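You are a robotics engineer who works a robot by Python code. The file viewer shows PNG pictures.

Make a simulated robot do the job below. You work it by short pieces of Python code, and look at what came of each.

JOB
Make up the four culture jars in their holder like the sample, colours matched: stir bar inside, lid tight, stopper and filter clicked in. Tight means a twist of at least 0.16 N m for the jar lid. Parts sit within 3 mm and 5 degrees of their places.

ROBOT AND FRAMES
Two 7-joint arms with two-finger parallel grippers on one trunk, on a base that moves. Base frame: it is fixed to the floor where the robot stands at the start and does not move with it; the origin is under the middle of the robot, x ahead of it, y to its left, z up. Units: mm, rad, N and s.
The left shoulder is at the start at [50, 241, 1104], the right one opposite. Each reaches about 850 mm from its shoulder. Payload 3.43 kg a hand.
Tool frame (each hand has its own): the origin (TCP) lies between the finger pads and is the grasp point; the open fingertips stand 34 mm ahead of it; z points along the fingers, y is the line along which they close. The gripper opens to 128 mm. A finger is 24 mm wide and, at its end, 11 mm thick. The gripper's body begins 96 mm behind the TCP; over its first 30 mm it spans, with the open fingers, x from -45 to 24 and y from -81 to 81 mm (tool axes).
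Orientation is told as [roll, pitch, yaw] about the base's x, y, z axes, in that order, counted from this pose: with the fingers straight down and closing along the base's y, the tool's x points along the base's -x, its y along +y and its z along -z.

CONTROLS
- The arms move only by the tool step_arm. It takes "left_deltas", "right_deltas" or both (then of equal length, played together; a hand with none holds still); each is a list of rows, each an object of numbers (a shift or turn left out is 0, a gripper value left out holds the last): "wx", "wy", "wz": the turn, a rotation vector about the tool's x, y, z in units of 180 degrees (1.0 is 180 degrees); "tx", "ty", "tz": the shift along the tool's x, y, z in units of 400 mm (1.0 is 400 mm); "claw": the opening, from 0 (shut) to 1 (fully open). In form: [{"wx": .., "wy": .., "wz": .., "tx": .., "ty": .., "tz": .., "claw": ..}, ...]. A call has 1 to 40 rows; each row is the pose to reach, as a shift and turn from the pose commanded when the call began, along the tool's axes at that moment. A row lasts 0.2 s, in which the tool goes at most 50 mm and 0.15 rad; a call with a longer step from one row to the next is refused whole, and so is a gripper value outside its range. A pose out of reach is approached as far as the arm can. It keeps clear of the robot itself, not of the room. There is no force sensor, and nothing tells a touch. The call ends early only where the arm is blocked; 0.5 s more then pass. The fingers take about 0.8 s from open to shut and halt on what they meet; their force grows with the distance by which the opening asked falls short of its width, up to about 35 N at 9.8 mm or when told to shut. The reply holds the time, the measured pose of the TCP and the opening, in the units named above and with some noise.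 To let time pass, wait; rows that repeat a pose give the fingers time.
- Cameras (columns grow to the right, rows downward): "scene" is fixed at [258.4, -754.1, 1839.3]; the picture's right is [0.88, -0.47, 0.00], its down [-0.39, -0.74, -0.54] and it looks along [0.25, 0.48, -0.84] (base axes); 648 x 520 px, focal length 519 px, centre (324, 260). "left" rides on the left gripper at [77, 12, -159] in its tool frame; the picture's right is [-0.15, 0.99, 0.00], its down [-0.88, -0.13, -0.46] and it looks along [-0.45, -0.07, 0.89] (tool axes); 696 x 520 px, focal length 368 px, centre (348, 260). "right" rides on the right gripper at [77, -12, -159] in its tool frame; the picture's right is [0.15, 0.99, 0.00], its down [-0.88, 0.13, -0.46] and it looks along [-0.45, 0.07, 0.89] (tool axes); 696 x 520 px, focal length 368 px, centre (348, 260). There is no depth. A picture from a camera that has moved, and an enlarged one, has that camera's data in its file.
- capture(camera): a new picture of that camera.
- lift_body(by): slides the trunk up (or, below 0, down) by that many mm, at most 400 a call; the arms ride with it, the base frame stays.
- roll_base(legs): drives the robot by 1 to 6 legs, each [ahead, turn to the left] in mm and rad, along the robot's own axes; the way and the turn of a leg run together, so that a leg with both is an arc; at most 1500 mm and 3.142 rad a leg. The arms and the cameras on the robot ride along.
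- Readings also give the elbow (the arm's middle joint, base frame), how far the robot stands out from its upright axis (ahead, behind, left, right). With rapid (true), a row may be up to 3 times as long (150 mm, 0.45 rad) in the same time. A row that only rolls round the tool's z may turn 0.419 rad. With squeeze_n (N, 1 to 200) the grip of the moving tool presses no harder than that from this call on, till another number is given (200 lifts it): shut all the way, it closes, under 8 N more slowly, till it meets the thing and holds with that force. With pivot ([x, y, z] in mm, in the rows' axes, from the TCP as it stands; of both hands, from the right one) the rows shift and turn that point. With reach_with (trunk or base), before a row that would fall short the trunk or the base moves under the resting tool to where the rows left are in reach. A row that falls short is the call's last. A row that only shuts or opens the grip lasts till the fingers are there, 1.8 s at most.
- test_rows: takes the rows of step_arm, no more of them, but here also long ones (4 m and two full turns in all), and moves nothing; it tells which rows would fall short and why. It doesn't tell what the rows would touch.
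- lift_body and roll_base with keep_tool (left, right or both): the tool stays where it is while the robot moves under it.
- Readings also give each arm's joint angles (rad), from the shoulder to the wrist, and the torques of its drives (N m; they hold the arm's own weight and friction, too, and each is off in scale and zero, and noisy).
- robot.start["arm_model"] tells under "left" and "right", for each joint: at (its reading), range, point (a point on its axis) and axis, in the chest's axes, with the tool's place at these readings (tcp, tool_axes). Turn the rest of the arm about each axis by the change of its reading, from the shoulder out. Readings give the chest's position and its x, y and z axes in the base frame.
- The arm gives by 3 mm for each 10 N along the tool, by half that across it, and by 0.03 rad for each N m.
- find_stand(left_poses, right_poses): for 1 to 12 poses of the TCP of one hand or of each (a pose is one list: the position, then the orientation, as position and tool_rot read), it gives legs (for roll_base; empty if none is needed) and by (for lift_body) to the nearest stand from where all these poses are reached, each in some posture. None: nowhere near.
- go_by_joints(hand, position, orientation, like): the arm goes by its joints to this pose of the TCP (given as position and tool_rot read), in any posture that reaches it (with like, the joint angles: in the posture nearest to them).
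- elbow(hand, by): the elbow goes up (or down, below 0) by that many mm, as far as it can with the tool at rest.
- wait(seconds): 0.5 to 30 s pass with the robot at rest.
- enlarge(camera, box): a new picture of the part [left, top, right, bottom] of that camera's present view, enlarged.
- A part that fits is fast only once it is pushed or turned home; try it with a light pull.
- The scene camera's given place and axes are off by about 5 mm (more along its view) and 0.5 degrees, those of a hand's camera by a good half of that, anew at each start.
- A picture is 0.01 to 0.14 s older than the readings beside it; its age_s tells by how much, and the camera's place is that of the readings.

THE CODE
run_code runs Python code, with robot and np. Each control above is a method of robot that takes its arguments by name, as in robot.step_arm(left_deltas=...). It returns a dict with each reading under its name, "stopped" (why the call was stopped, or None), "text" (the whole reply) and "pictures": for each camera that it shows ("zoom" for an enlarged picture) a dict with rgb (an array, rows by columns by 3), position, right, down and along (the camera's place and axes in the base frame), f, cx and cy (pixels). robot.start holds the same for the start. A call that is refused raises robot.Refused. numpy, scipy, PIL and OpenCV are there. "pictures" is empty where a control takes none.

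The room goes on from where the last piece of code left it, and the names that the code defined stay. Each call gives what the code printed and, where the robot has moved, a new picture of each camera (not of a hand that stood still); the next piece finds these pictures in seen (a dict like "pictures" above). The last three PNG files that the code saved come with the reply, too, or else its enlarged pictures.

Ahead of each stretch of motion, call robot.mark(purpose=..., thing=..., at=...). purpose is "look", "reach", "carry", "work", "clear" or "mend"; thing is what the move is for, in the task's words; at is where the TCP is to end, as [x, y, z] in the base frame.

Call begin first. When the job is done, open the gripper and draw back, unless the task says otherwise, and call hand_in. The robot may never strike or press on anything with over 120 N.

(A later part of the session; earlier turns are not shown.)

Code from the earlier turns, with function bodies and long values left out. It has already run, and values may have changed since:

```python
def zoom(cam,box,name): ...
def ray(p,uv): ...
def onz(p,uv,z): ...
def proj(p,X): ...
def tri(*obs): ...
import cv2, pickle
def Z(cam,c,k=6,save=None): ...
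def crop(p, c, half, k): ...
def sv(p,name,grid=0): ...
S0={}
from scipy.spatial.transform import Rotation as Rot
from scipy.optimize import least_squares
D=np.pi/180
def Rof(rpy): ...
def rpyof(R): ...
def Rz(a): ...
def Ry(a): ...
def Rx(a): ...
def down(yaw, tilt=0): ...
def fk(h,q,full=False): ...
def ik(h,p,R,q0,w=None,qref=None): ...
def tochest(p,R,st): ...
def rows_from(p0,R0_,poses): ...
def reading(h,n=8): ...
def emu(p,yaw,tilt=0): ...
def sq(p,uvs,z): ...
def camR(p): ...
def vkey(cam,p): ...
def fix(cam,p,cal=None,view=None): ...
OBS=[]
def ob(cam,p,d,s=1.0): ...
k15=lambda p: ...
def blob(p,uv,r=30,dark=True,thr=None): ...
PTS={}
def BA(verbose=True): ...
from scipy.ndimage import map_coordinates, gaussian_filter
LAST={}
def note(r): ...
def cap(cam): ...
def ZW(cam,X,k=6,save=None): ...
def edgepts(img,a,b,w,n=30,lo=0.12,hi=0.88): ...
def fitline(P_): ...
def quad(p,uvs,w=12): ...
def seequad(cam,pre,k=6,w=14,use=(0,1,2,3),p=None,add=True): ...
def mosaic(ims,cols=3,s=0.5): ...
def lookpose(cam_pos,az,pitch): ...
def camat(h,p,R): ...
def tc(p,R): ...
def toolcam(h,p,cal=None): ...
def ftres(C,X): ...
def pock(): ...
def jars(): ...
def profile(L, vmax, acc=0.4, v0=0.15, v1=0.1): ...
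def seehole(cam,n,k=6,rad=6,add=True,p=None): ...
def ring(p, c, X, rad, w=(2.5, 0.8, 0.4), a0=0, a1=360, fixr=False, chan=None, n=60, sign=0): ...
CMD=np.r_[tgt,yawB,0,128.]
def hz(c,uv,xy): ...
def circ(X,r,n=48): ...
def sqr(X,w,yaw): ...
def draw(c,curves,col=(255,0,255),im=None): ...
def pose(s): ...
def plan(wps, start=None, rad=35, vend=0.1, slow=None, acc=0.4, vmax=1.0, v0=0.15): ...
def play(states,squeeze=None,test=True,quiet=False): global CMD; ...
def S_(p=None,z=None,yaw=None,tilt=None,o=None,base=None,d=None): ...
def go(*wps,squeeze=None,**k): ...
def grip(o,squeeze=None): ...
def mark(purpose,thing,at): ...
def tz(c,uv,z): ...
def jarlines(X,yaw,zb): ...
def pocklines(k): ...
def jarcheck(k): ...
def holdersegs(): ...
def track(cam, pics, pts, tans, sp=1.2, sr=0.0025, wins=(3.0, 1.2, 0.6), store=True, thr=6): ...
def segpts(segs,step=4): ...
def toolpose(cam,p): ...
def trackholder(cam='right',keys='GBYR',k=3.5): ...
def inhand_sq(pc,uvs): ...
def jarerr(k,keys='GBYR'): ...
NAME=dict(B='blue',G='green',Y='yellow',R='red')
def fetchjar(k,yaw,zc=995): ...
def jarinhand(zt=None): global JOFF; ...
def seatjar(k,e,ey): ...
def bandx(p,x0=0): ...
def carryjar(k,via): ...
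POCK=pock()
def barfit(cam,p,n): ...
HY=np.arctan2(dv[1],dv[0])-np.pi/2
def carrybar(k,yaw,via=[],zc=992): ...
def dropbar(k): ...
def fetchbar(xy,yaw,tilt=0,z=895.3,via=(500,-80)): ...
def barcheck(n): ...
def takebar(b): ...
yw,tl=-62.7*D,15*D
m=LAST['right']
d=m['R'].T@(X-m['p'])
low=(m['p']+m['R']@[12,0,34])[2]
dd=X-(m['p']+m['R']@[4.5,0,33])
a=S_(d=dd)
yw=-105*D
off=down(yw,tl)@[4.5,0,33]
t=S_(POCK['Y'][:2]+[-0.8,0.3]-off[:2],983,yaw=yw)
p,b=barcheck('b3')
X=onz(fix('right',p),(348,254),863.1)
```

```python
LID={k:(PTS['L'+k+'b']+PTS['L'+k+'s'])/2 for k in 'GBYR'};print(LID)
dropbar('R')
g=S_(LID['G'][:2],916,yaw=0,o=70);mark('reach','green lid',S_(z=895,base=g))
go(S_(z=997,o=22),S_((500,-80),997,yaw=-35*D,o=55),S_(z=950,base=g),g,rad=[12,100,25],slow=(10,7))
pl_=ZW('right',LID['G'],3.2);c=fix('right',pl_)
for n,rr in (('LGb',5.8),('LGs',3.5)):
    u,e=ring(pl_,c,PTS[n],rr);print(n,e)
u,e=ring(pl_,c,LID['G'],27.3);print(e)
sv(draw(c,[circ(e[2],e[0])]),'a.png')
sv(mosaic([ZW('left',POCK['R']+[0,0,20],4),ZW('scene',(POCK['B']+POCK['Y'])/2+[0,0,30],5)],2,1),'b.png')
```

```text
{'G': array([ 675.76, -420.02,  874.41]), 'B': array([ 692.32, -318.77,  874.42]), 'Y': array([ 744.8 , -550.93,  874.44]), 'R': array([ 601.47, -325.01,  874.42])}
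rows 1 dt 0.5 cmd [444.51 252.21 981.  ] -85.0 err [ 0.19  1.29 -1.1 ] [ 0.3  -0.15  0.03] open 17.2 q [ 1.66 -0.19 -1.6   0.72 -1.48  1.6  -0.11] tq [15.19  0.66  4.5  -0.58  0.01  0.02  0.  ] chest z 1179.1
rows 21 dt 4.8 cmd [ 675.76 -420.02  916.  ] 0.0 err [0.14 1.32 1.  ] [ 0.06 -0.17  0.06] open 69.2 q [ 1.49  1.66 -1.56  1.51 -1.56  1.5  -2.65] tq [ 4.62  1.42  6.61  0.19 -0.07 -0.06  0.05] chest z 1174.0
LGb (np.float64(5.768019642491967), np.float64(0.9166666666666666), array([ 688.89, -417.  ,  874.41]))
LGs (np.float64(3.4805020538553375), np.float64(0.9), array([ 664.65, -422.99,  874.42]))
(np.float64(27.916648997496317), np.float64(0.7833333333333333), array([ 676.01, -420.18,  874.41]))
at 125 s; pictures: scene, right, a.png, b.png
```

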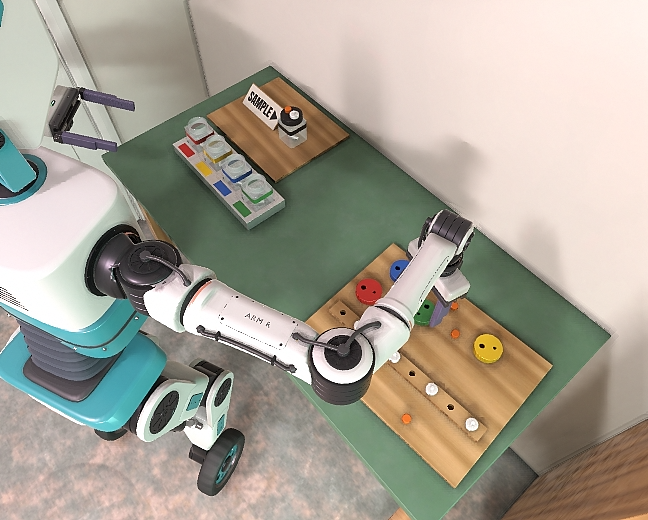

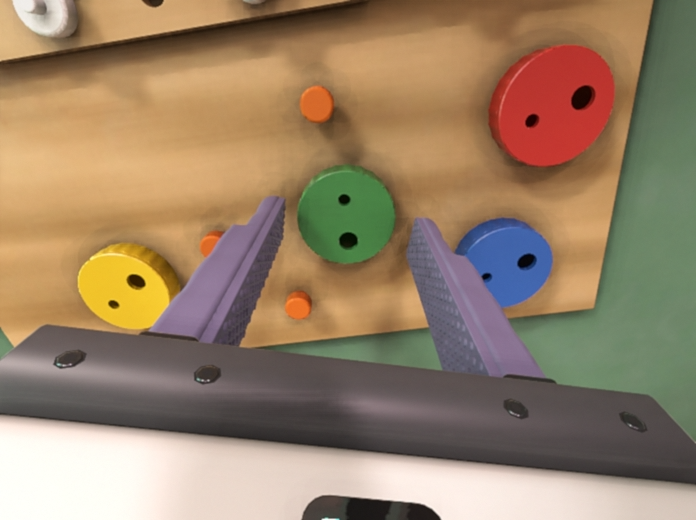

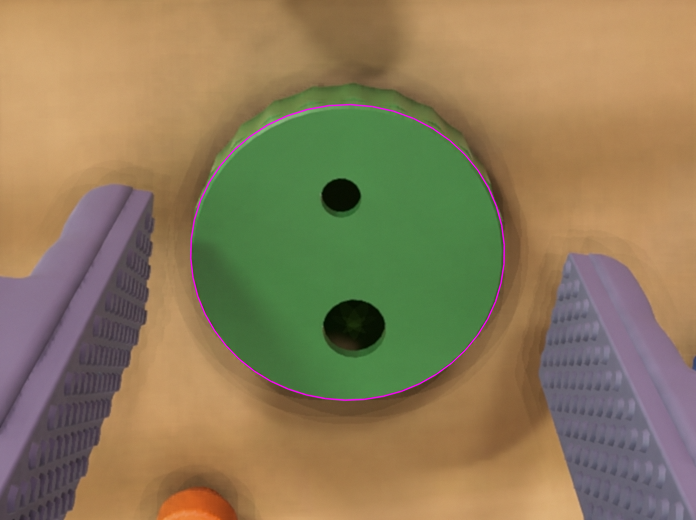

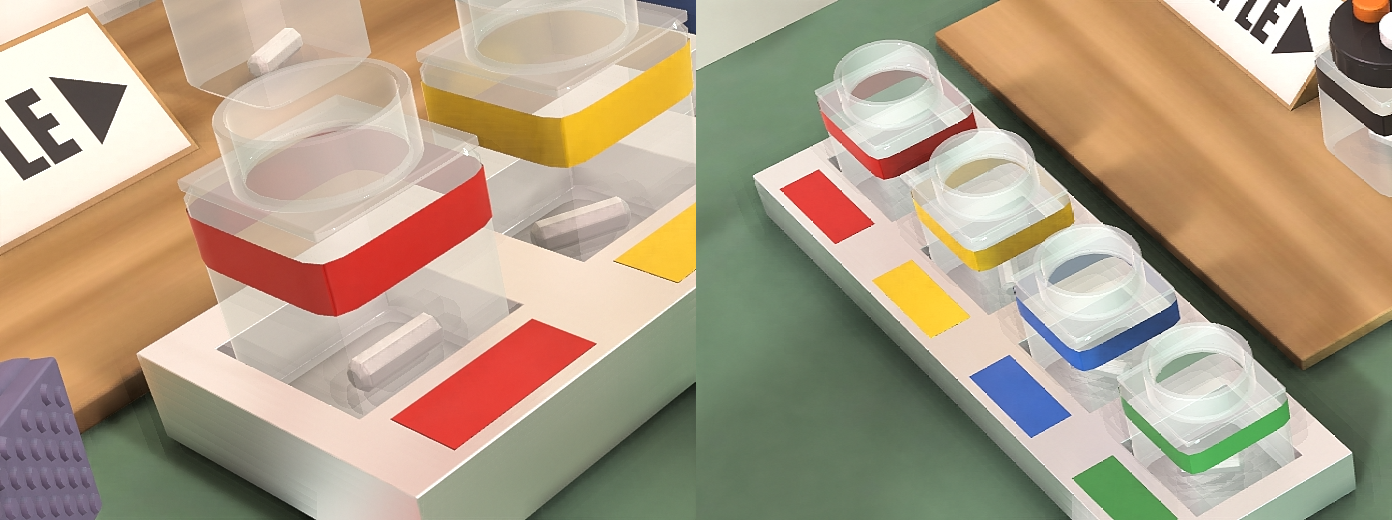

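```python
for k in 'GRBY':
    for cam in ('right','scene'):
        if cam=='scene': p=dict(R=S0['e'],B=S0['e'],G=S0['f'],Y=S0['g'])[k]
        else: p=ZW(cam,LID[k],3.2)
        c=fix(cam,p);b=ring(p,c,PTS['L'+k+'b'],5.8)[1];s_=ring(p,c,PTS['L'+k+'s'],3.5)[1];o=ring(p,c,LID[k]-[0,0,0.8],27.9,n=120)[1]
        a=(b[2]-s_[2]);a/=np.linalg.norm(a);mid=(b[2]+s_[2])/2-o[2]
        print(k,cam,'r %.2f %.2f %.2f q %.2f %.2f %.2f'%(b[0],s_[0],o[0],b[1],s_[1],o[1]),'sep %.2f'%np.linalg.norm(b[2]-s_[2]),'mid along %.2f across %.2f'%(mid[:2]@a[:2],np.cross(a,mid)[2]))
def labelsegs():
    S_l=[]
    for c in 'gbyr':
        X=np.array([PTS[c+'l_'+k] for k in ('nr','fr','fl','nl','nr')]);S_l+=[(X[i],X[i+1]) for i in range(4)]
    return S_l
def trackleft():
    base=fix('left',cap('left'));pics=[Z('left',proj(base,(POCK[a]+POCK[b])/2-Rz(HY)@[45,0,0]),4.5) for a,b in ('GB','YR')]
    track('left',pics,*segpts(labelsegs(),3),sp=0.8,sr=0.002)
trackleft()
JP={k:(fix('left',ZW('left',POCK[k]+[0,0,40],5)),fix('scene',ZW('scene',POCK[k]+[0,0,40],6))) for k in 'GBYR'}
def edgemeas(c,pts,tans,w,thr=5):
    img=gaussian_filter(c['rgb'].astype(float),(1,1,0));U=proj(c,pts);T=proj(c,pts+tans*0.5)-U;T/=np.linalg.norm(T,axis=1)[:,None];N=np.stack([-T[:,1],T[:,0]],1)
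    px=c['f']/((pts-c['position'])@c['along']);out=[]
    for i in range(len(pts)):
        W=max(w*px[i],2.5);s=np.arange(-W,W+.01,0.5);Q=U[i]+s[:,None]*N[i]-0.5
        if Q.min()<1 or Q[:,0].max()>img.shape[1]-2 or Q[:,1].max()>img.shape[0]-2: continue
        val=np.stack([map_coordinates(img[...,k],[Q[:,1],Q[:,0]],order=1) for k in range(3)],1)
        g=np.linalg.norm(np.gradient(val,axis=0),axis=1)*2;k=np.argmax(g)
        if g[k]<thr or k<1 or k>len(g)-2: continue
        jj=slice(max(k-3,0),k+4);out.append((i,U[i]+N[i]*(s[jj]@g[jj]**2/np.sum(g[jj]**2)),N[i],px[i]))
    if not out: return np.zeros(0,int),np.zeros((0,2)),np.zeros((0,2)),np.zeros(0)
    return [np.array(v) for v in zip(*out)]
def modelfit(model,x0,sig,cams,wins=(2,1,0.5),thr=5):
    # model(x,cam) -> (points,tangents)
    x0=np.array(x0,float);x=x0.copy()
    for w in wins:
        Ms=[edgemeas(c,*model(x,c),w,thr) for c in cams];n=sum(len(m[0]) for m in Ms)
        def raw(x): return np.concatenate([((proj(c,model(x,c)[0][m[0]])-m[1])*m[2]).sum(1)/m[3] for c,m in zip(cams,Ms)])
        sc=w/4
        def res(x):
            r=raw(x);return np.r_[np.sign(r)*np.sqrt(np.log1p((r/sc)**2))*sc/0.1*np.sqrt(40/max(n,1)),(x-x0)/np.array(sig)]
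        x=least_squares(res,x,x_scale=np.array(sig,float)).x
    r=raw(x);return x,(int((np.abs(r)<0.2).sum()),len(r))
def bandmodel(x,c):
    X,yaw,hw,h=x[:3],x[3],x[4],x[5];P_=[];T=[]
    for a in range(4):
        R=Rz(yaw+a*np.pi/2);nrm=R[:,0]
        if (c['position']-X)@nrm<60: continue
        for z in (0,-h):
            for t in np.linspace(-19,19,14): P_.append(X+R@[hw,t,z]);T.append(R[:,1])
    return np.array(P_),np.array(T)
JAR={}
for k in 'GBYR':
    x,q=modelfit(bandmodel,np.r_[POCK[k][:2],919,HY,28.2,13],[1,1,2,0.02,0.05,0.3],JP[k]);JAR[k]=x
    print(k,Rz(-HY)@(x[:3]-POCK[k]),x[2],(x[3]-HY)/D,x[4:],q)
ims=[draw(c,[circ(np.r_[JAR[k][:2],JAR[k][2]+23.5],23.7),sqr(JAR[k][:3],56.4,JAR[k][3])]) for k in 'GR' for c in JP[k]]
sv(mosaic(ims,2,1),'a.png')
```

```text
G right r 5.76 3.48 28.03 q 0.93 0.88 0.79 sep 24.97 mid along 0.48 across 0.04
G scene r 5.80 3.46 28.05 q 0.87 0.90 0.68 sep 25.05 mid along 0.49 across -0.03
R right r 5.78 3.49 28.03 q 0.93 0.95 0.88 sep 24.98 mid along 0.46 across 0.01
R scene r 5.78 3.49 28.09 q 0.78 0.85 0.78 sep 25.08 mid along 0.47 across 0.03
B right r 5.75 3.46 28.07 q 0.98 0.78 0.75 sep 25.00 mid along 0.48 across 0.07
B scene r 5.76 3.47 28.07 q 0.83 0.90 0.70 sep 25.11 mid along 0.55 across -0.01
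Y right r 5.74 3.44 28.09 q 0.95 0.98 0.85 sep 24.98 mid along 0.70 across 0.02
Y scene r 5.78 3.51 28.10 q 0.75 0.92 0.84 sep 25.04 mid along 0.48 across 0.04
track left shift [ 0.81  0.31 -0.22] turn [0.05 0.08 0.07] n 245 inl 245 rms 0.05
G [ 0.91  0.21 39.87] 919.436038943684 -0.06961728883972454 [28.23 13.88] (102, 104)
B [ 0.57 -0.36 39.89] 919.4551963359496 -0.5287055322035927 [28.25 13.89] (110, 110)
Y [ 0.23  0.93 39.92] 919.4726655507573 0.022437928243504185 [28.26 13.88] (107, 109)
R [ 0.48 -0.5  39.96] 919.5077586769494 0.06267715449366992 [28.27 13.87] (110, 111)
at 125 s; pictures: a.png
```

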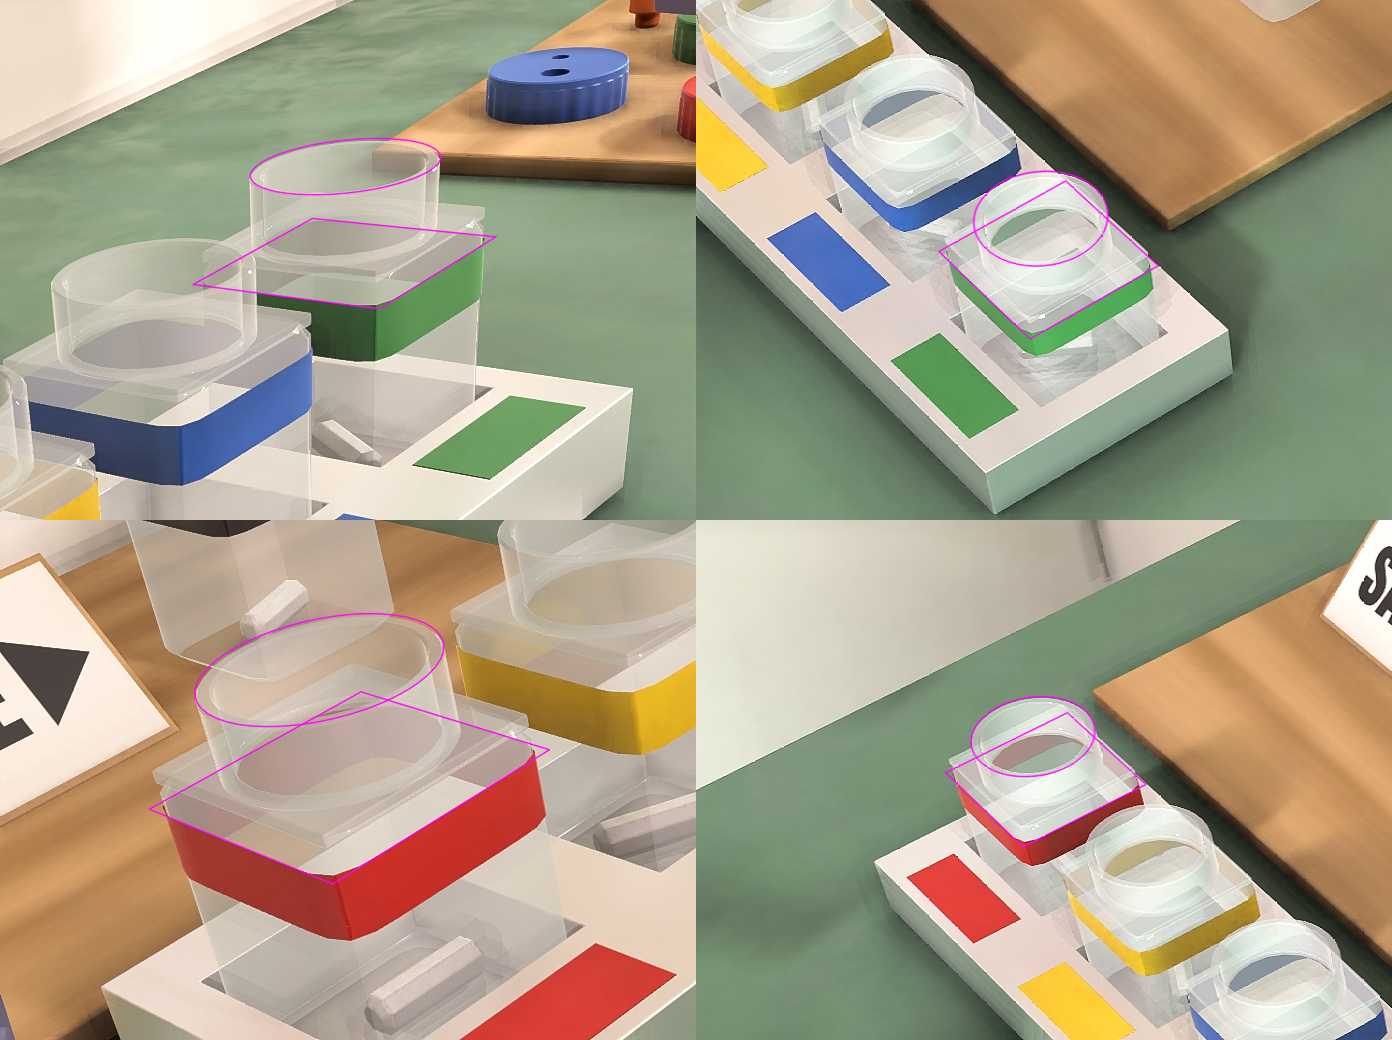

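```python
def lidmodel(x,c):
    # x: centre of the top face, direction of the big hole, two tilts
    R=Rot.from_rotvec([x[4],x[5],0]).as_matrix()@Rz(x[3]);P_=[];T=[]
    for cx,r,n,z in ((13,5.78,36,0),(-12,3.48,28,0),(0,28.05,72,-0.8)):
        A=np.linspace(0,2*np.pi,n,endpoint=False)
        P_.append(np.stack([cx+r*np.cos(A),r*np.sin(A),z+0*A],1));T.append(np.stack([-np.sin(A),np.cos(A),0*A],1))
    return np.vstack(P_)@R.T+x[:3],np.vstack(T)@R.T
def findholes(c,X):
    # the two dark holes near X, as world points at X's height
    g=cv2.GaussianBlur(c['rgb'].astype(np.float32).max(2),(0,0),1.5);poly=np.round(proj(c,circ(X,23))).astype(np.int32)
    m=np.zeros(g.shape,np.uint8);cv2.fillPoly(m,[poly],1);med=np.median(g[m>0])
    k,lab,st,cen=cv2.connectedComponentsWithStats(((g<0.55*med)&(m>0)).astype(np.uint8))
    o=np.argsort(-st[1:,4])[:2]+1
    return [onz(c,cen[i]+0.5,X[2]-1) for i in o]
def fitlid(cams,X,ang=None,sz=0.7,st=0.004):
    X=np.array(X,float)
    if ang is None:
        b,s_=findholes(cams[0],X);a=(b-s_)/np.linalg.norm(b-s_);ang=np.arctan2(a[1],a[0]);X[:2]=((b-13*a+s_+12*a)/2)[:2]
    x,q=modelfit(lidmodel,np.r_[X,ang,0,0],[2,2,sz,0.1,st,st],cams,wins=(1.6,0.8,0.4),thr=3)
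    return x,q
def showlid(c,x): return draw(c,[lidmodel(x,c)[0][a:b] for a,b in ((0,36),(36,64),(64,136))])
def lidrel(X,k=3.2,**kw):
    p=ZW('right',X,k);c=fix('right',p);x,q=fitlid([c],X,**kw);tp,R=toolpose('right',p)
    rel=R.T@(x[:3]-tp);print('lid',x[:3],'ang %.1f'%(x[3]/D),'tilt',x[4:]/D,q,'in tool',rel)
    return x,rel,c
def takelid(k):
    global LREL
    x,rel,c=lidrel(LID[k]);R=LAST['right']['R'];d=R@(rel-[0,0,20.5])
    go(S_(d=d*[0.8,0.8,0.3]),S_(d=d*[0.8,0.8,1]),rad=3,vmax=0.25)
    grip(0,squeeze=10)
    x,rel,c=lidrel(LID[k]);LREL=np.r_[rel,x[3]-rpyof(LAST['right']['R'])[2]]
    sv(showlid(c,x),'a.png')
takelid('G')
```

```text
lid [ 676.31 -420.14  874.36] ang 13.9 tilt [ 0.04 -0.02] (116, 125) in tool [ 1.46 -1.24 41.52]
rows 3 dt 1.0 cmd [ 674.65 -421.    894.97] 0.0 err [1.45 0.6  1.23] [ 0.06 -0.17  0.06] open 69.2 q [ 1.45  1.66 -1.6   1.5  -1.55  1.43 -2.66] tq [ 4.41  1.18  6.58 -0.6  -0.01 -0.06 -0.03] chest z 1174.0
rows 1 dt 1.6 cmd [ 674.65 -421.    894.97] 0.0 err [1.55 0.5  1.13] [ 0.06 -0.17  0.06] open 56.1 q [ 1.45  1.66 -1.59  1.5  -1.55  1.43 -2.66] tq [ 4.7   1.43  6.54 -0.17 -0.03  0.02  0.  ] chest z 1174.0
lid [ 674.45 -420.71  874.96] ang 13.7 tilt [-0.01 -0.05] (118, 125) in tool [ 1.27 -0.03 21.18]
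at 128 s; pictures: scene, right, a.png
```

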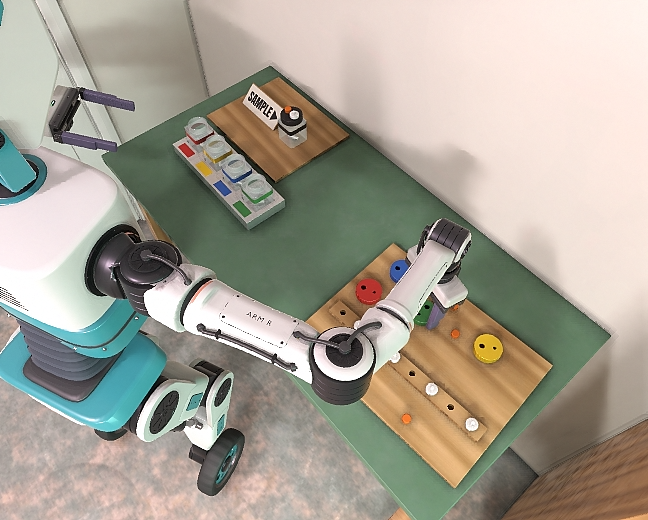

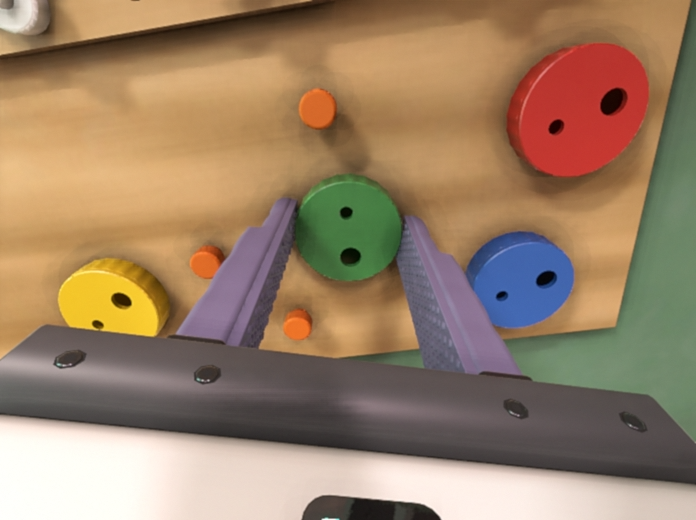

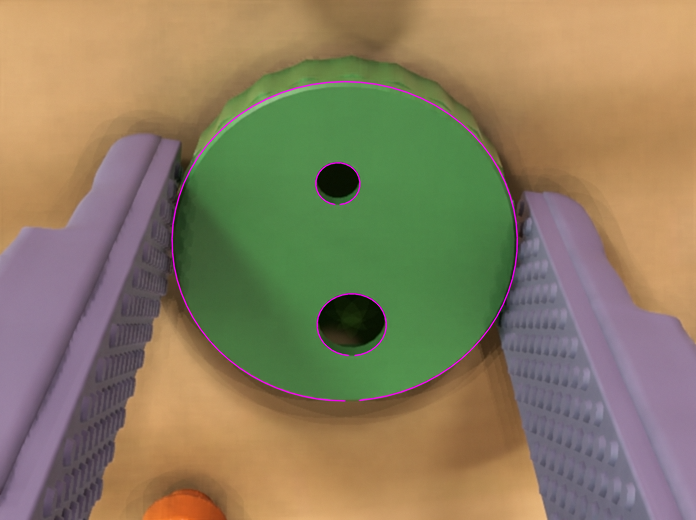

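```python
BIAS=np.array([1.3,-0.3,-0.5])   # usual (true - commanded) at the holder
def lidstate(k,ztop,yaw,bias=BIAS):
    # tool state that puts the lid's top centre over jar k at height ztop
    return S_(np.r_[JAR[k][:2],ztop]-down(yaw)@LREL[:3]-bias,yaw=yaw,tilt=0)
def carrylid(k,yaw,zc=1000,via=(520,-90)):
    t=lidstate(k,943+16+3,yaw);mark('carry',NAME[k]+' lid',S_(d=[0,0,-14],base=t))
    go(S_(z=935),S_(via,zc,yaw=CMD[3]+(yaw-CMD[3])*0.8),S_(z=zc,base=t),t,rad=[25,100,12],slow=(8,4))
def liderr(k,show=True):
    global LREL
    pics=trackholder();tp,R=toolpose('right',pics[0]);X=tp+R@LREL[:3]
    x,rel,c=lidrel(X,ang=rpyof(R)[2]+LREL[3],sz=0.4)
    e=x[:3]-np.r_[JAR[k][:2],943];print('lid top - neck top',e,'tool-cmd',tp-CMD[:3],'tilt',rpyof(R)[:2]/D,'turned in hand %.1f'%(((x[3]-rpyof(R)[2]-LREL[3]+np.pi)%(2*np.pi)-np.pi)/D))
    if show:
        cl=fix('left',ZW('left',np.r_[JAR[k][:2],940],6))
        im=draw(cl,[circ(x[:3]-[0,0,16],28.3)]);im=draw(cl,[circ(np.r_[JAR[k][:2],943],23.7)],(0,255,255),im)
        sv(mosaic([im,showlid(c,x)],2,1),'a.png')
    return e,x
carrylid('G',85*D,via=(530,-100))
e,x=liderr('G')
```

```text
rows 17 dt 3.7 cmd [494.61  12.43 983.68] 85.0 err [ 1.29 -1.43 -0.18] [0.07 0.17 0.26] open 56.1 q [ 1.61  0.69 -1.46  1.81 -1.51  1.69 -2.86] tq [12.25  0.22  6.7  -0.24 -0.05 -0.01  0.05] chest z 1170.0
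track right shift [ 0.76  0.61 -0.97] turn [ 0.05 -0.03 -0.02] n 172 inl 115 rms 0.09
lid [495.93  10.63 962.06] ang 98.8 tilt [0.16 0.  ] (102, 110) in tool [ 1.3  -0.   21.19]
lid top - neck top [ 0.1  -0.24 19.06] tool-cmd [ 1.43 -0.56 -0.44] tilt [ 0.05 -0.13] turned in hand -0.1
at 132 s; pictures: scene, right, a.png
```

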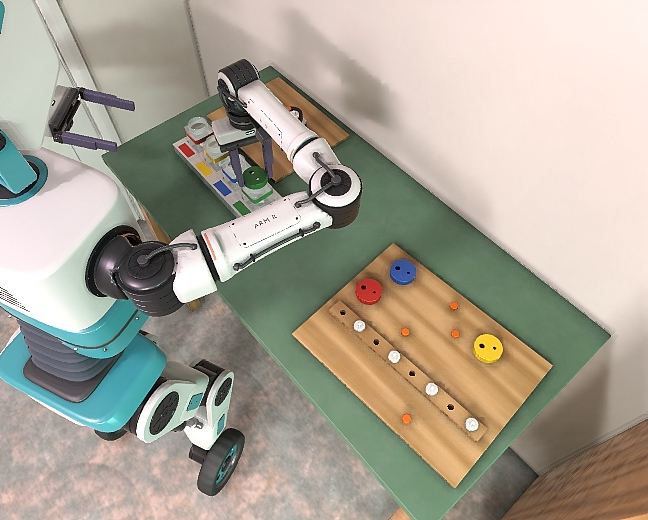

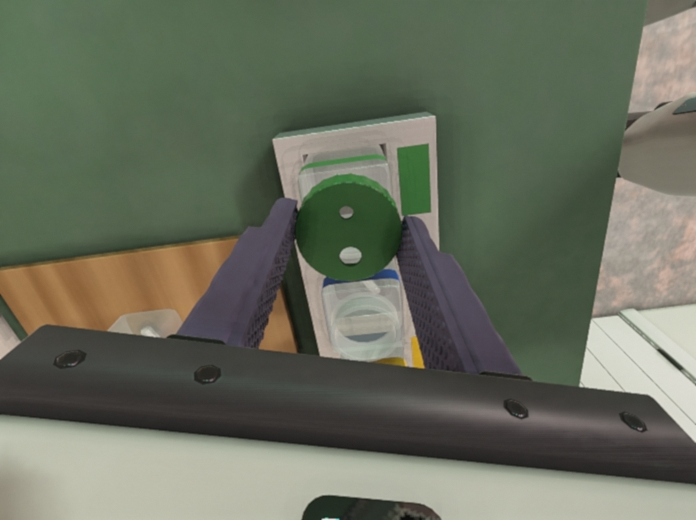

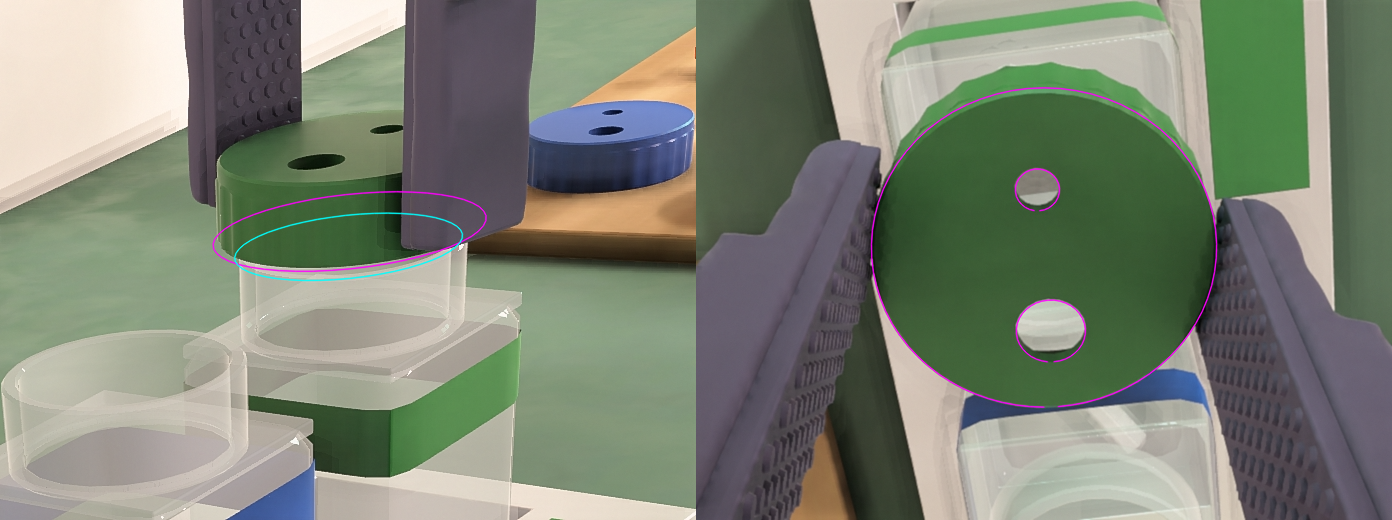

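```python
TQ0=LAST['right']['tq'].copy()
def force():
    # rough force on the tool (N, base frame) from the change of the joint torques
    q=LAST['right']['q'];p,R,pts,ax=fk('right',q,True);p=p+R@[0,0,30]
    Jv=np.array([np.cross(ax[i],p-pts[i]) for i in range(7)])/1000;w=1/np.array([.4,.5,.2,.4,.08,.08,.05])
    F=np.linalg.lstsq(Jv*w[:,None],-(LAST['right']['tq']-TQ0)*w,rcond=None)[0]
    return LAST['cax']@F
go(S_(d=[0,0.1,-12]),vmax=0.1);print('F',force())
trackleft();e,x=liderr('G')
```

```text
rows 3 dt 0.9 cmd [494.61  12.53 971.68] 85.0 err [-0.01 -1.13  0.92] [0.07 0.17 0.08] open 56.1 q [ 1.59  0.69 -1.47  1.82 -1.53  1.67 -2.86] tq [11.3   0.24  5.9  -0.23 -0.15 -0.12  0.05] chest z 1170.1
F [-0.29 -0.47  2.84]
track left shift [ 0.77  0.34 -0.26] turn [0.05 0.08 0.07] n 245 inl 245 rms 0.05
track right shift [ 1.27  0.65 -0.12] turn [ 0.06 -0.02 -0.05] n 168 inl 116 rms 0.10
lid [495.55  10.08 952.02] ang 98.8 tilt [ 0.12 -0.02] (102, 110) in tool [ 1.28 -0.02 21.2 ]
lid top - neck top [-0.28 -0.79  9.02] tool-cmd [ 1.02 -1.24  1.55] tilt [-0.   -0.17] turned in hand -0.0
at 133 s; pictures: scene, right, a.png
```

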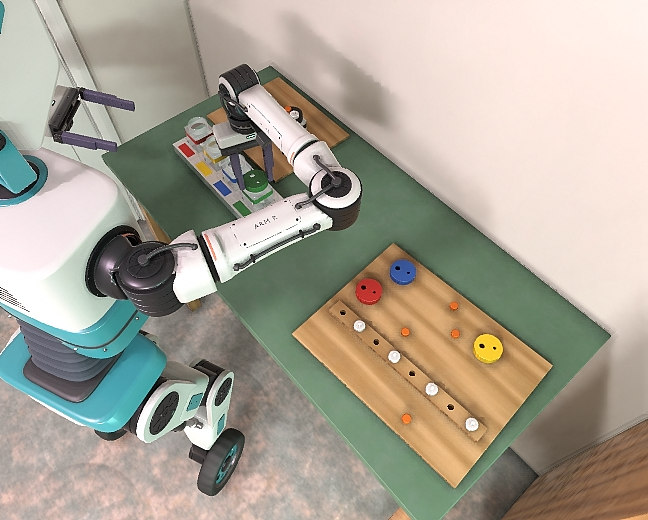

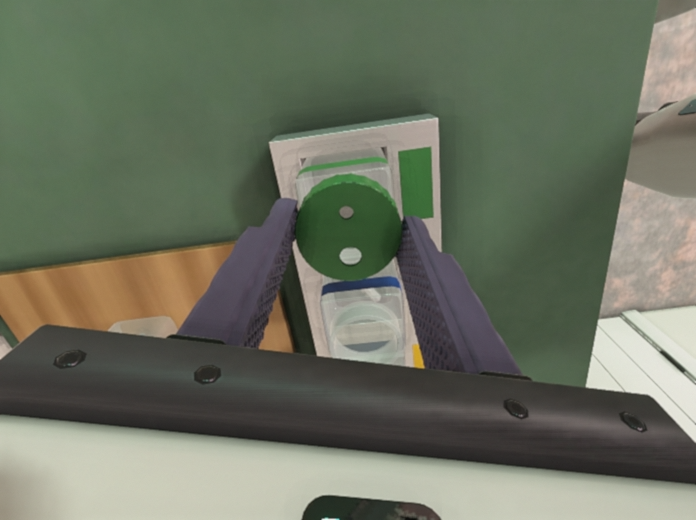

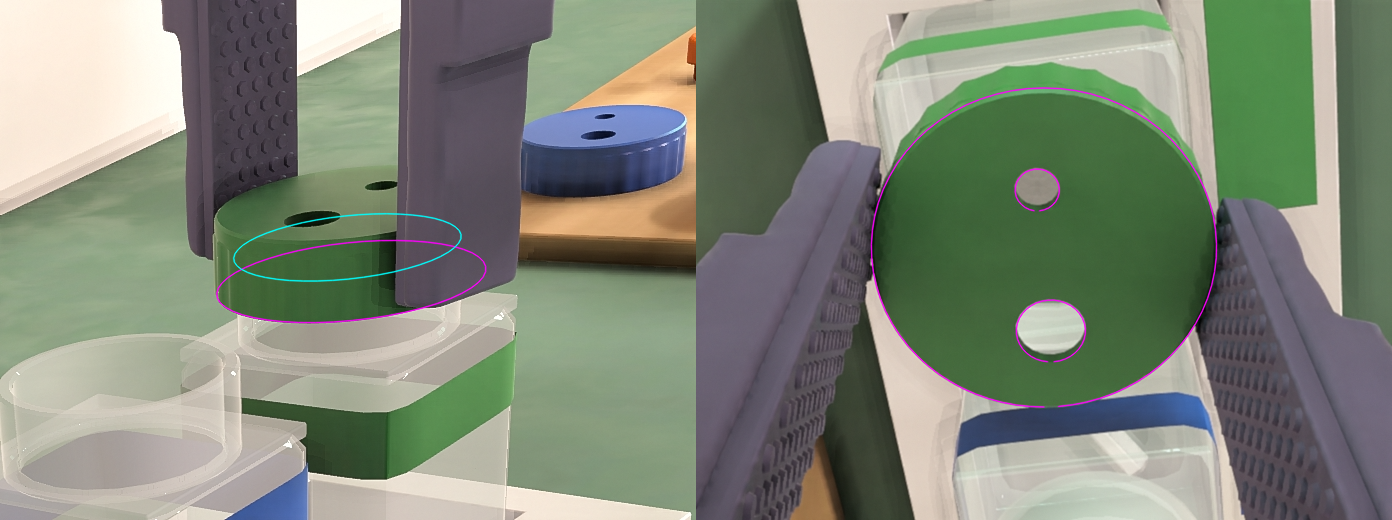

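```python
def screw(dang,dz,vmax=0.27,dxy=(0,0),vend=0.08):
    # turn clockwise by dang about the lid's centre, sinking dz
    global CMD
    L=np.linspace(0,abs(dang)/vmax,200);ss=profile(L,np.ones(200),acc=0.45,v0=0.25,v1=vend/vmax)/L[-1]
    c0=CMD[:3]+down(CMD[3])@LREL[:3];st=[]
    for s_ in ss:
        yw=CMD[3]-dang*s_;st.append(S_(c0+np.r_[dxy,-dz]*s_-down(yw)@LREL[:3],yaw=yw))
    p0,R0_=pose(CMD);rows=rows_from(p0,R0_,[pose(s) for s in st])
    for rw,s in zip(rows,st): rw['wx']=0.;rw['wy']=0.;rw['wz']=float((CMD[3]-s[3])/np.pi)
    t=robot.test_rows(right_deltas=rows)['text']
    if 'every row is in reach' not in t: raise RuntimeError(t)
    t0=LAST['t']
    try: r=robot.step_arm(right_deltas=rows)
    except robot.Refused as ex:
        print('refused',ex);r=robot.step_arm(right_deltas=rows,rapid=True)
    note(r);CMD=st[-1].copy();m=LAST['right'];p,R=pose(CMD)
    print('screw rows',len(rows),'dt %.1f'%(LAST['t']-t0),'yaw %.0f'%(CMD[3]/D),'err',m['p']-p,Rot.from_matrix(m['R']@R.T).as_rotvec()/D,'J7 %.2f'%m['q'][6],'tq',m['tq'],'F',force(),'open',m['o'])
    if r['stopped']: print(r['text']);raise RuntimeError('stopped')
mark('work','green lid',S_(d=[0,0,-6]))
screw(90*D,1.2,dxy=(0.1,0.4))
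trackleft();e,x=liderr('G')
```

```text
screw rows 7 dt 1.9 yaw -5 err [-0.19 -0.79  1.12] [ 0.07  0.17 -0.39] J7 -1.29 tq [11.22 -1.61  5.37 -0.33 -0.3  -0.6   0.07] F [-0.42 -2.42  5.36] open 56.1
track left shift [ 0.79  0.3  -0.18] turn [0.04 0.07 0.07] n 245 inl 245 rms 0.05
track right shift [0.65 0.03 0.82] turn [ 0.04  0.03 -0.01] n 383 inl 347 rms 0.09
lid [495.27  11.03 950.77] ang 8.5 tilt [0.03 0.11] (94, 102) in tool [ 1.3  -0.09 21.46]
lid top - neck top [-0.56  0.16  7.77] tool-cmd [ 0.74 -0.55  1.73] tilt [-0.1   0.16] turned in hand 0.1
at 134 s; pictures: scene, right, a.png
```

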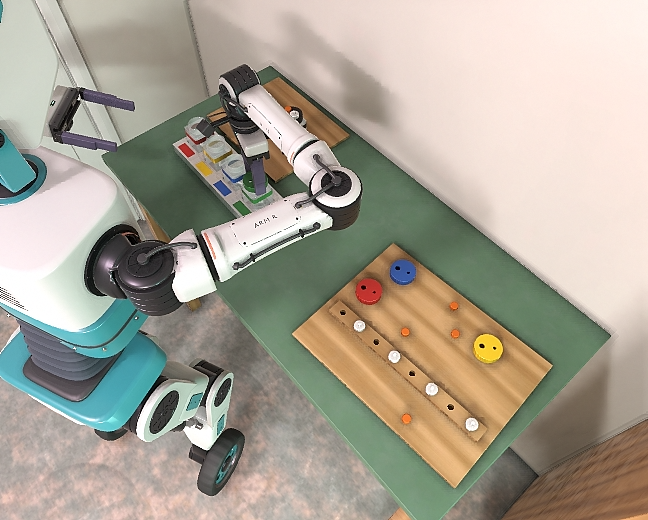

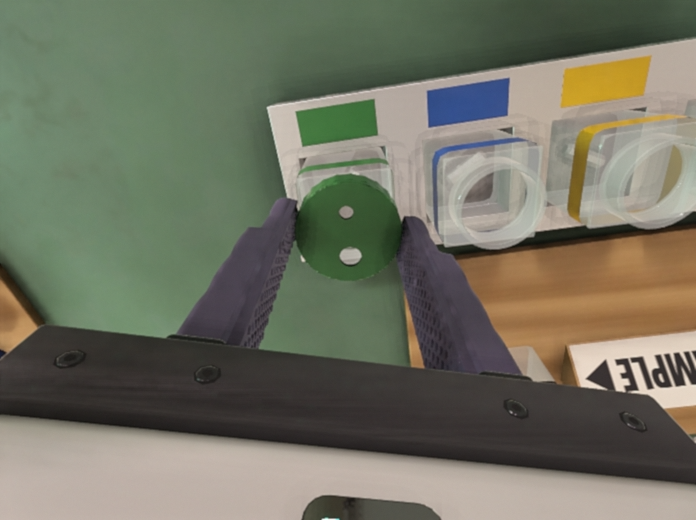

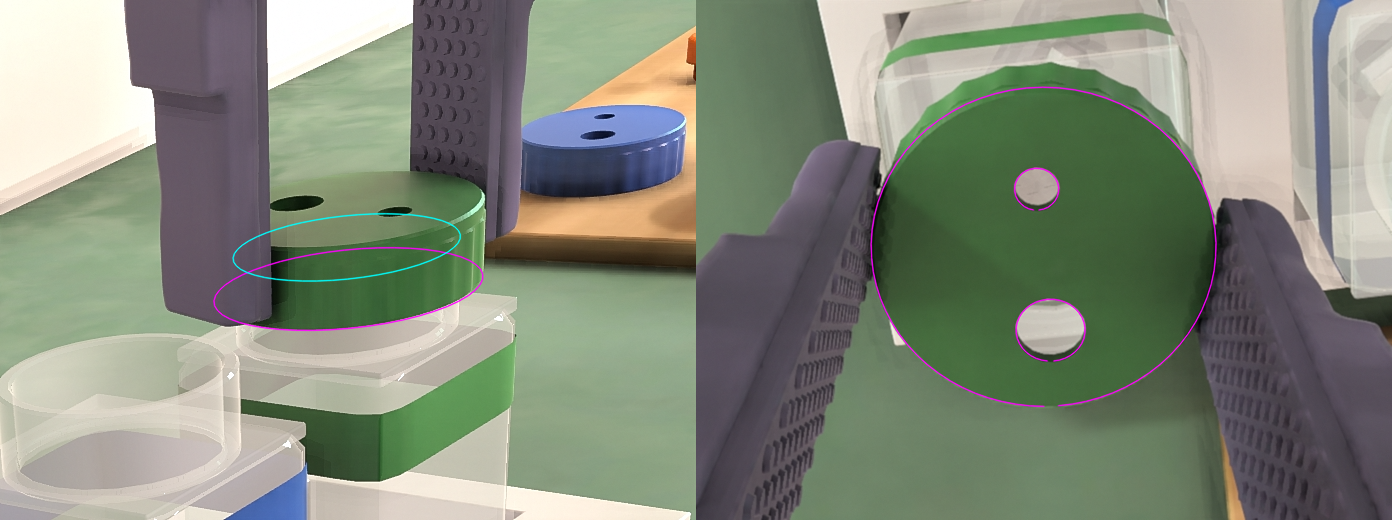

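```python
screw(160*D,1.6,dxy=(0,-0.5))
trackleft();e,x=liderr('G')
```

```text
screw rows 12 dt 2.8 yaw -165 err [-0.11 -1.02  2.02] [-0.    0.24 -0.24] J7 1.50 tq [12.05  0.29  6.55 -0.75 -0.33  0.12  0.06] F [-1.11  0.23  0.49] open 56.1
track left shift [ 0.77  0.31 -0.26] turn [0.05 0.08 0.06] n 245 inl 245 rms 0.04
track right shift [-0.57  0.52 -0.8 ] turn [ 0.09 -0.13  0.16] n 356 inl 308 rms 0.09
lid [495.41  10.8  948.45] ang -151.2 tilt [0.02 0.06] (105, 111) in tool [ 1.29 -0.05 21.13]
lid top - neck top [-0.41 -0.07  5.45] tool-cmd [ 0.85 -0.45  0.7 ] tilt [-0.17 -0.15] turned in hand 0.1
at 137 s; pictures: scene, right, a.png
```

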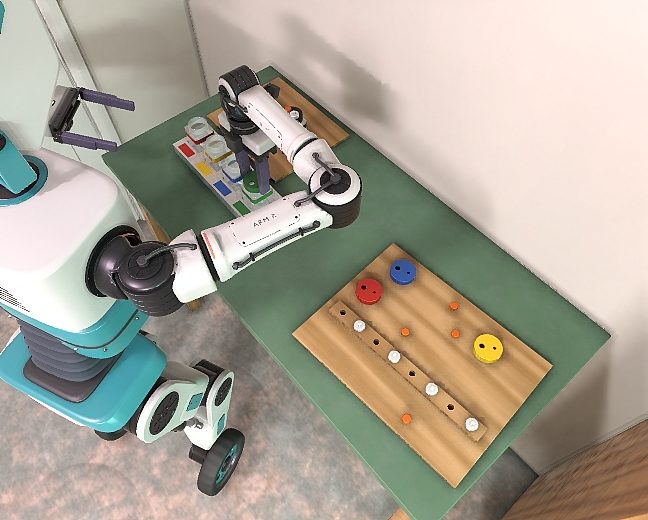

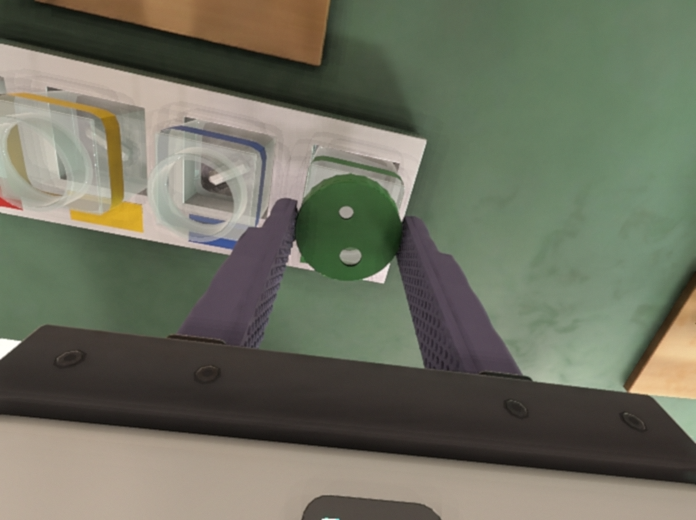

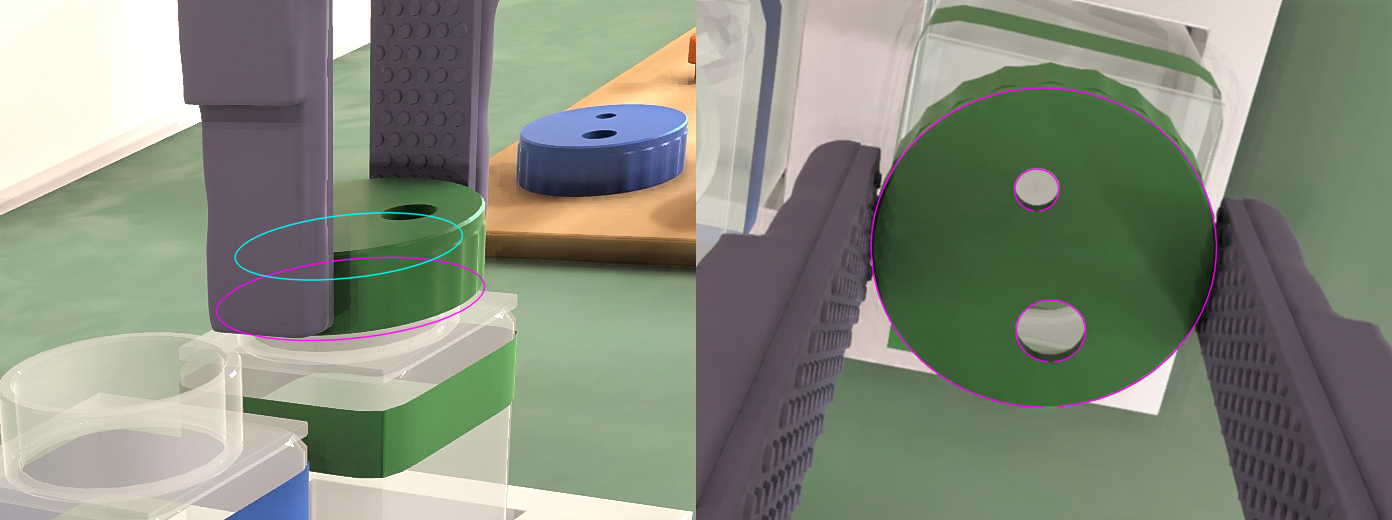

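```python
def lidboth(k,X,ang,show=True):
    trackleft();pics=trackholder();cl=fix('left',ZW('left',np.r_[JAR[k][:2],940],6));cr=fix('right',ZW('right',X,3.2))
    def mod(x,c):
        P_,T=lidmodel(x,c)
        if c is cl:   # from the side: the far half of the top rim and the near half of the bottom rim
            v=(c['position']-x[:3]);v[2]=0;v/=np.linalg.norm(v);A=np.arctan2(v[1],v[0])+np.linspace(-1.1,1.1,30)
            U=np.stack([np.cos(A),np.sin(A),0*A],1);Tn=np.stack([-np.sin(A),np.cos(A),0*A],1)
            return np.vstack([P_[:64],x[:3]-27.3*U-[0,0,0.0]]),np.vstack([T[:64],Tn])
        return P_,T
    x,q=modelfit(mod,np.r_[X,ang,0,0],[2,2,2,0.1,0.003,0.003],[cl,cr],wins=(1.6,0.8,0.4),thr=3)
    print('lid',k,x[:3],'above neck %.2f'%(x[2]-943),'ang %.1f'%(x[3]/D),q)
    if show: sv(mosaic([draw(cl,[circ(x[:3]-[0,0,16],28.3),circ(x[:3],27.3)]),showlid(cr,x)],2,1),'a.png')
    return x
x=lidboth('G',x[:3]+[0,0,0.7],x[3],False)
screw(80*D,1.1)
x=lidboth('G',x[:3]-[0,0,0.9],x[3]-80*D)
```

```text
track left shift [ 0.77  0.31 -0.25] turn [0.05 0.08 0.07] n 246 inl 246 rms 0.05
track right shift [-0.58  0.51 -0.82] turn [ 0.1  -0.14  0.16] n 354 inl 307 rms 0.09
lid G [495.83  10.97 949.24] above neck 6.24 ang -151.3 (138, 163)
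screw rows 7 dt 1.7 yaw -245 err [-0.07 -0.51  1.22] [-0.08  0.03 -0.18] J7 2.90 tq [11.31 -0.08  6.11 -0.13 -0.1  -0.08  0.07] F [-0.08 -0.32  2.25] open 56.1
track left shift [ 0.77  0.26 -0.21] turn [0.04 0.07 0.06] n 245 inl 245 rms 0.05
track right shift [-0.08  0.17  0.57] turn [ 0.06 -0.08  0.01] n 167 inl 121 rms 0.09
lid G [495.24  10.79 948.09] above neck 5.09 ang -231.3 (182, 196)
at 139 s; pictures: scene, right, a.png
```

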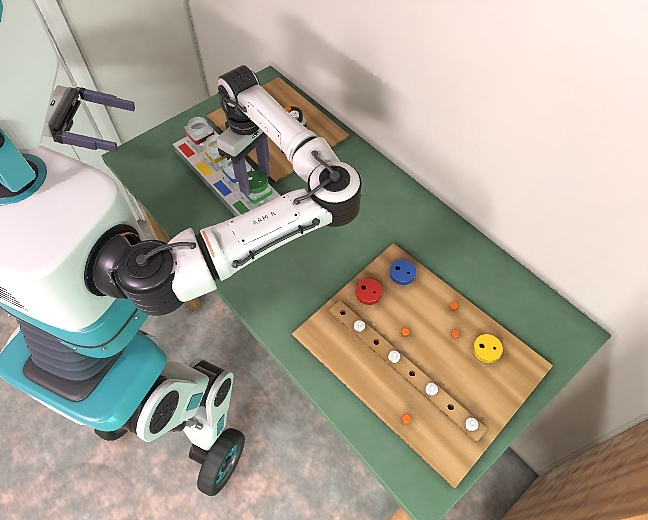

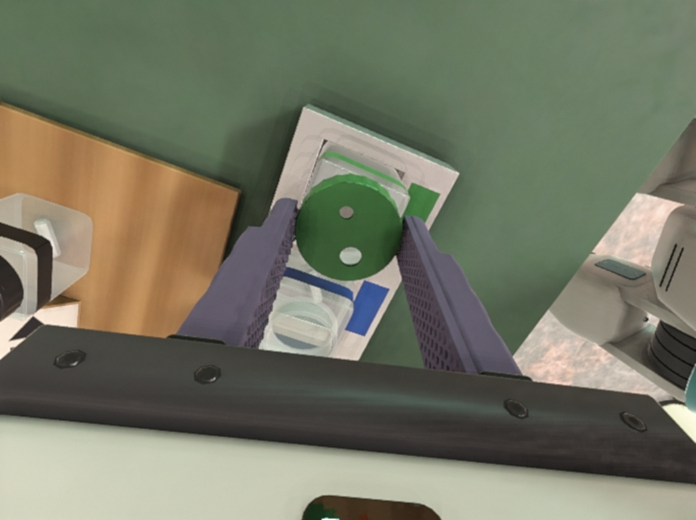

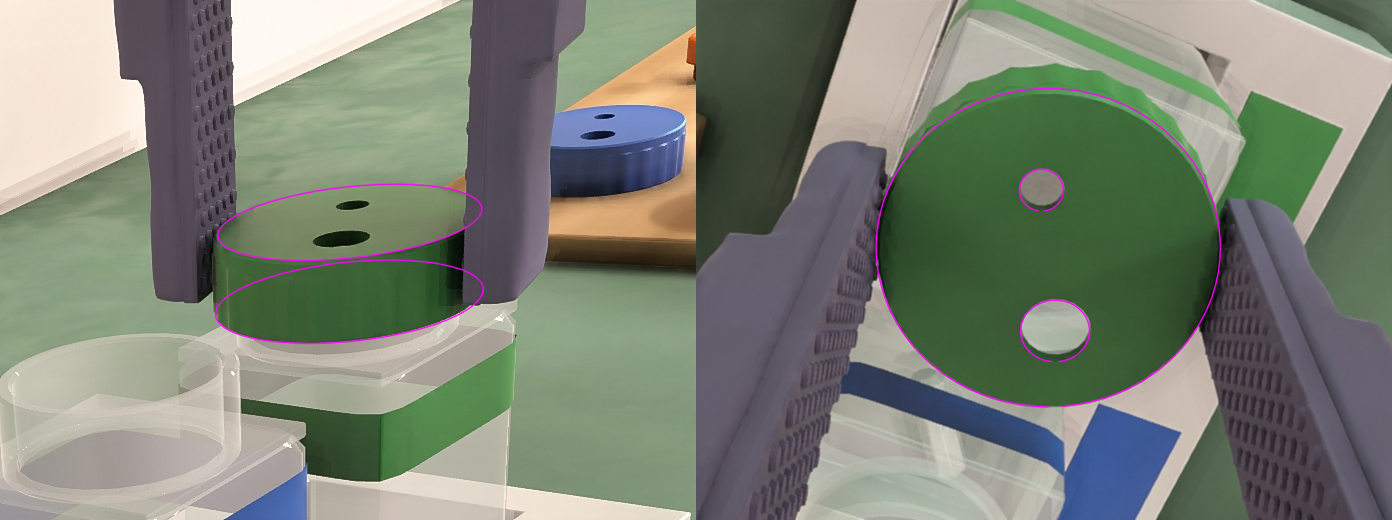

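```python
def rewind(ang,ztop):
    # open, wind the wrist back, and grip again on the lid's centre
    global LREL
    cen=CMD[:3]+down(CMD[3])@LREL[:3];grip(66)
    keep=LREL.copy();LREL=np.array([0,0,keep[2],keep[3]-ang])
    dxy=(cen-CMD[:3])[:2]
    screw(-ang,0,vmax=0.38,dxy=dxy,vend=0.1)
    grip(0,squeeze=10)
rewind(265*D,x[2])
e,x2=liderr('G',show=False);print(x2[3]/D)
screw(170*D,2.0)
x=lidboth('G',x[:3]-[0,0,1.9],x[3]-170*D)
```

```text
rows 1 dt 0.5 cmd [494.07  12.31 967.78] -245.0 err [-0.27 -0.41  0.72] [-0.05  0.1  -0.24] open 66.1 q [ 1.62  0.69 -1.54  1.82 -1.51  1.62  2.9 ] tq [12.18 -0.08  6.66 -0.17 -0.04  0.01 -0.02] chest z 1174.4
screw rows 14 dt 3.2 yaw 20 err [-0.43 -0.67 -0.18] [0.23 0.02 0.17] J7 -1.72 tq [12.29  0.08  6.68 -0.03  0.01  0.08  0.07] F [ 0.19  0.37 -0.25] open 66.1
rows 1 dt 1.4 cmd [494.63  11.17 967.78] 20.0 err [-0.53 -0.67 -0.18] [ 0.13 -0.01  0.17] open 53.9 q [ 1.57  0.7  -1.48  1.83 -1.55  1.65 -1.72] tq [11.42 -0.75  5.89 -0.32  0.05  0.07  0.02] chest z 1175.4
track right shift [-0.84  1.53  0.5 ] turn [-0.03  0.01 -0.02] n 389 inl 311 rms 0.09
lid [495.37  10.82 947.42] ang -231.4 tilt [ 0.15 -0.13] (84, 97) in tool [-0.71  0.05 20.36]
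lid top - neck top [-0.46 -0.05  4.42] tool-cmd [ 0.03 -0.67 -0.01] tilt [-0.   -0.18] turned in hand -0.3
-231.39732701605647
screw rows 13 dt 3.0 yaw -150 err [ 0.07 -0.57 -0.48] [-0.14  0.12  0.23] J7 1.24 tq [12.37 -0.02  6.79 -0.17 -0.05 -0.03  0.04] F [ 0.04 -0.09 -0.24] open 53.9
track left shift [ 0.75  0.32 -0.18] turn [0.04 0.07 0.06] n 245 inl 245 rms 0.04
track right shift [ 0.81  1.19 -0.81] turn [ 0.09 -0.13 -0.04] n 242 inl 194 rms 0.09
lid G [495.1   10.51 946.2 ] above neck 3.20 ang -401.6 (115, 136)
at 147 s; pictures: scene, right, a.png
```

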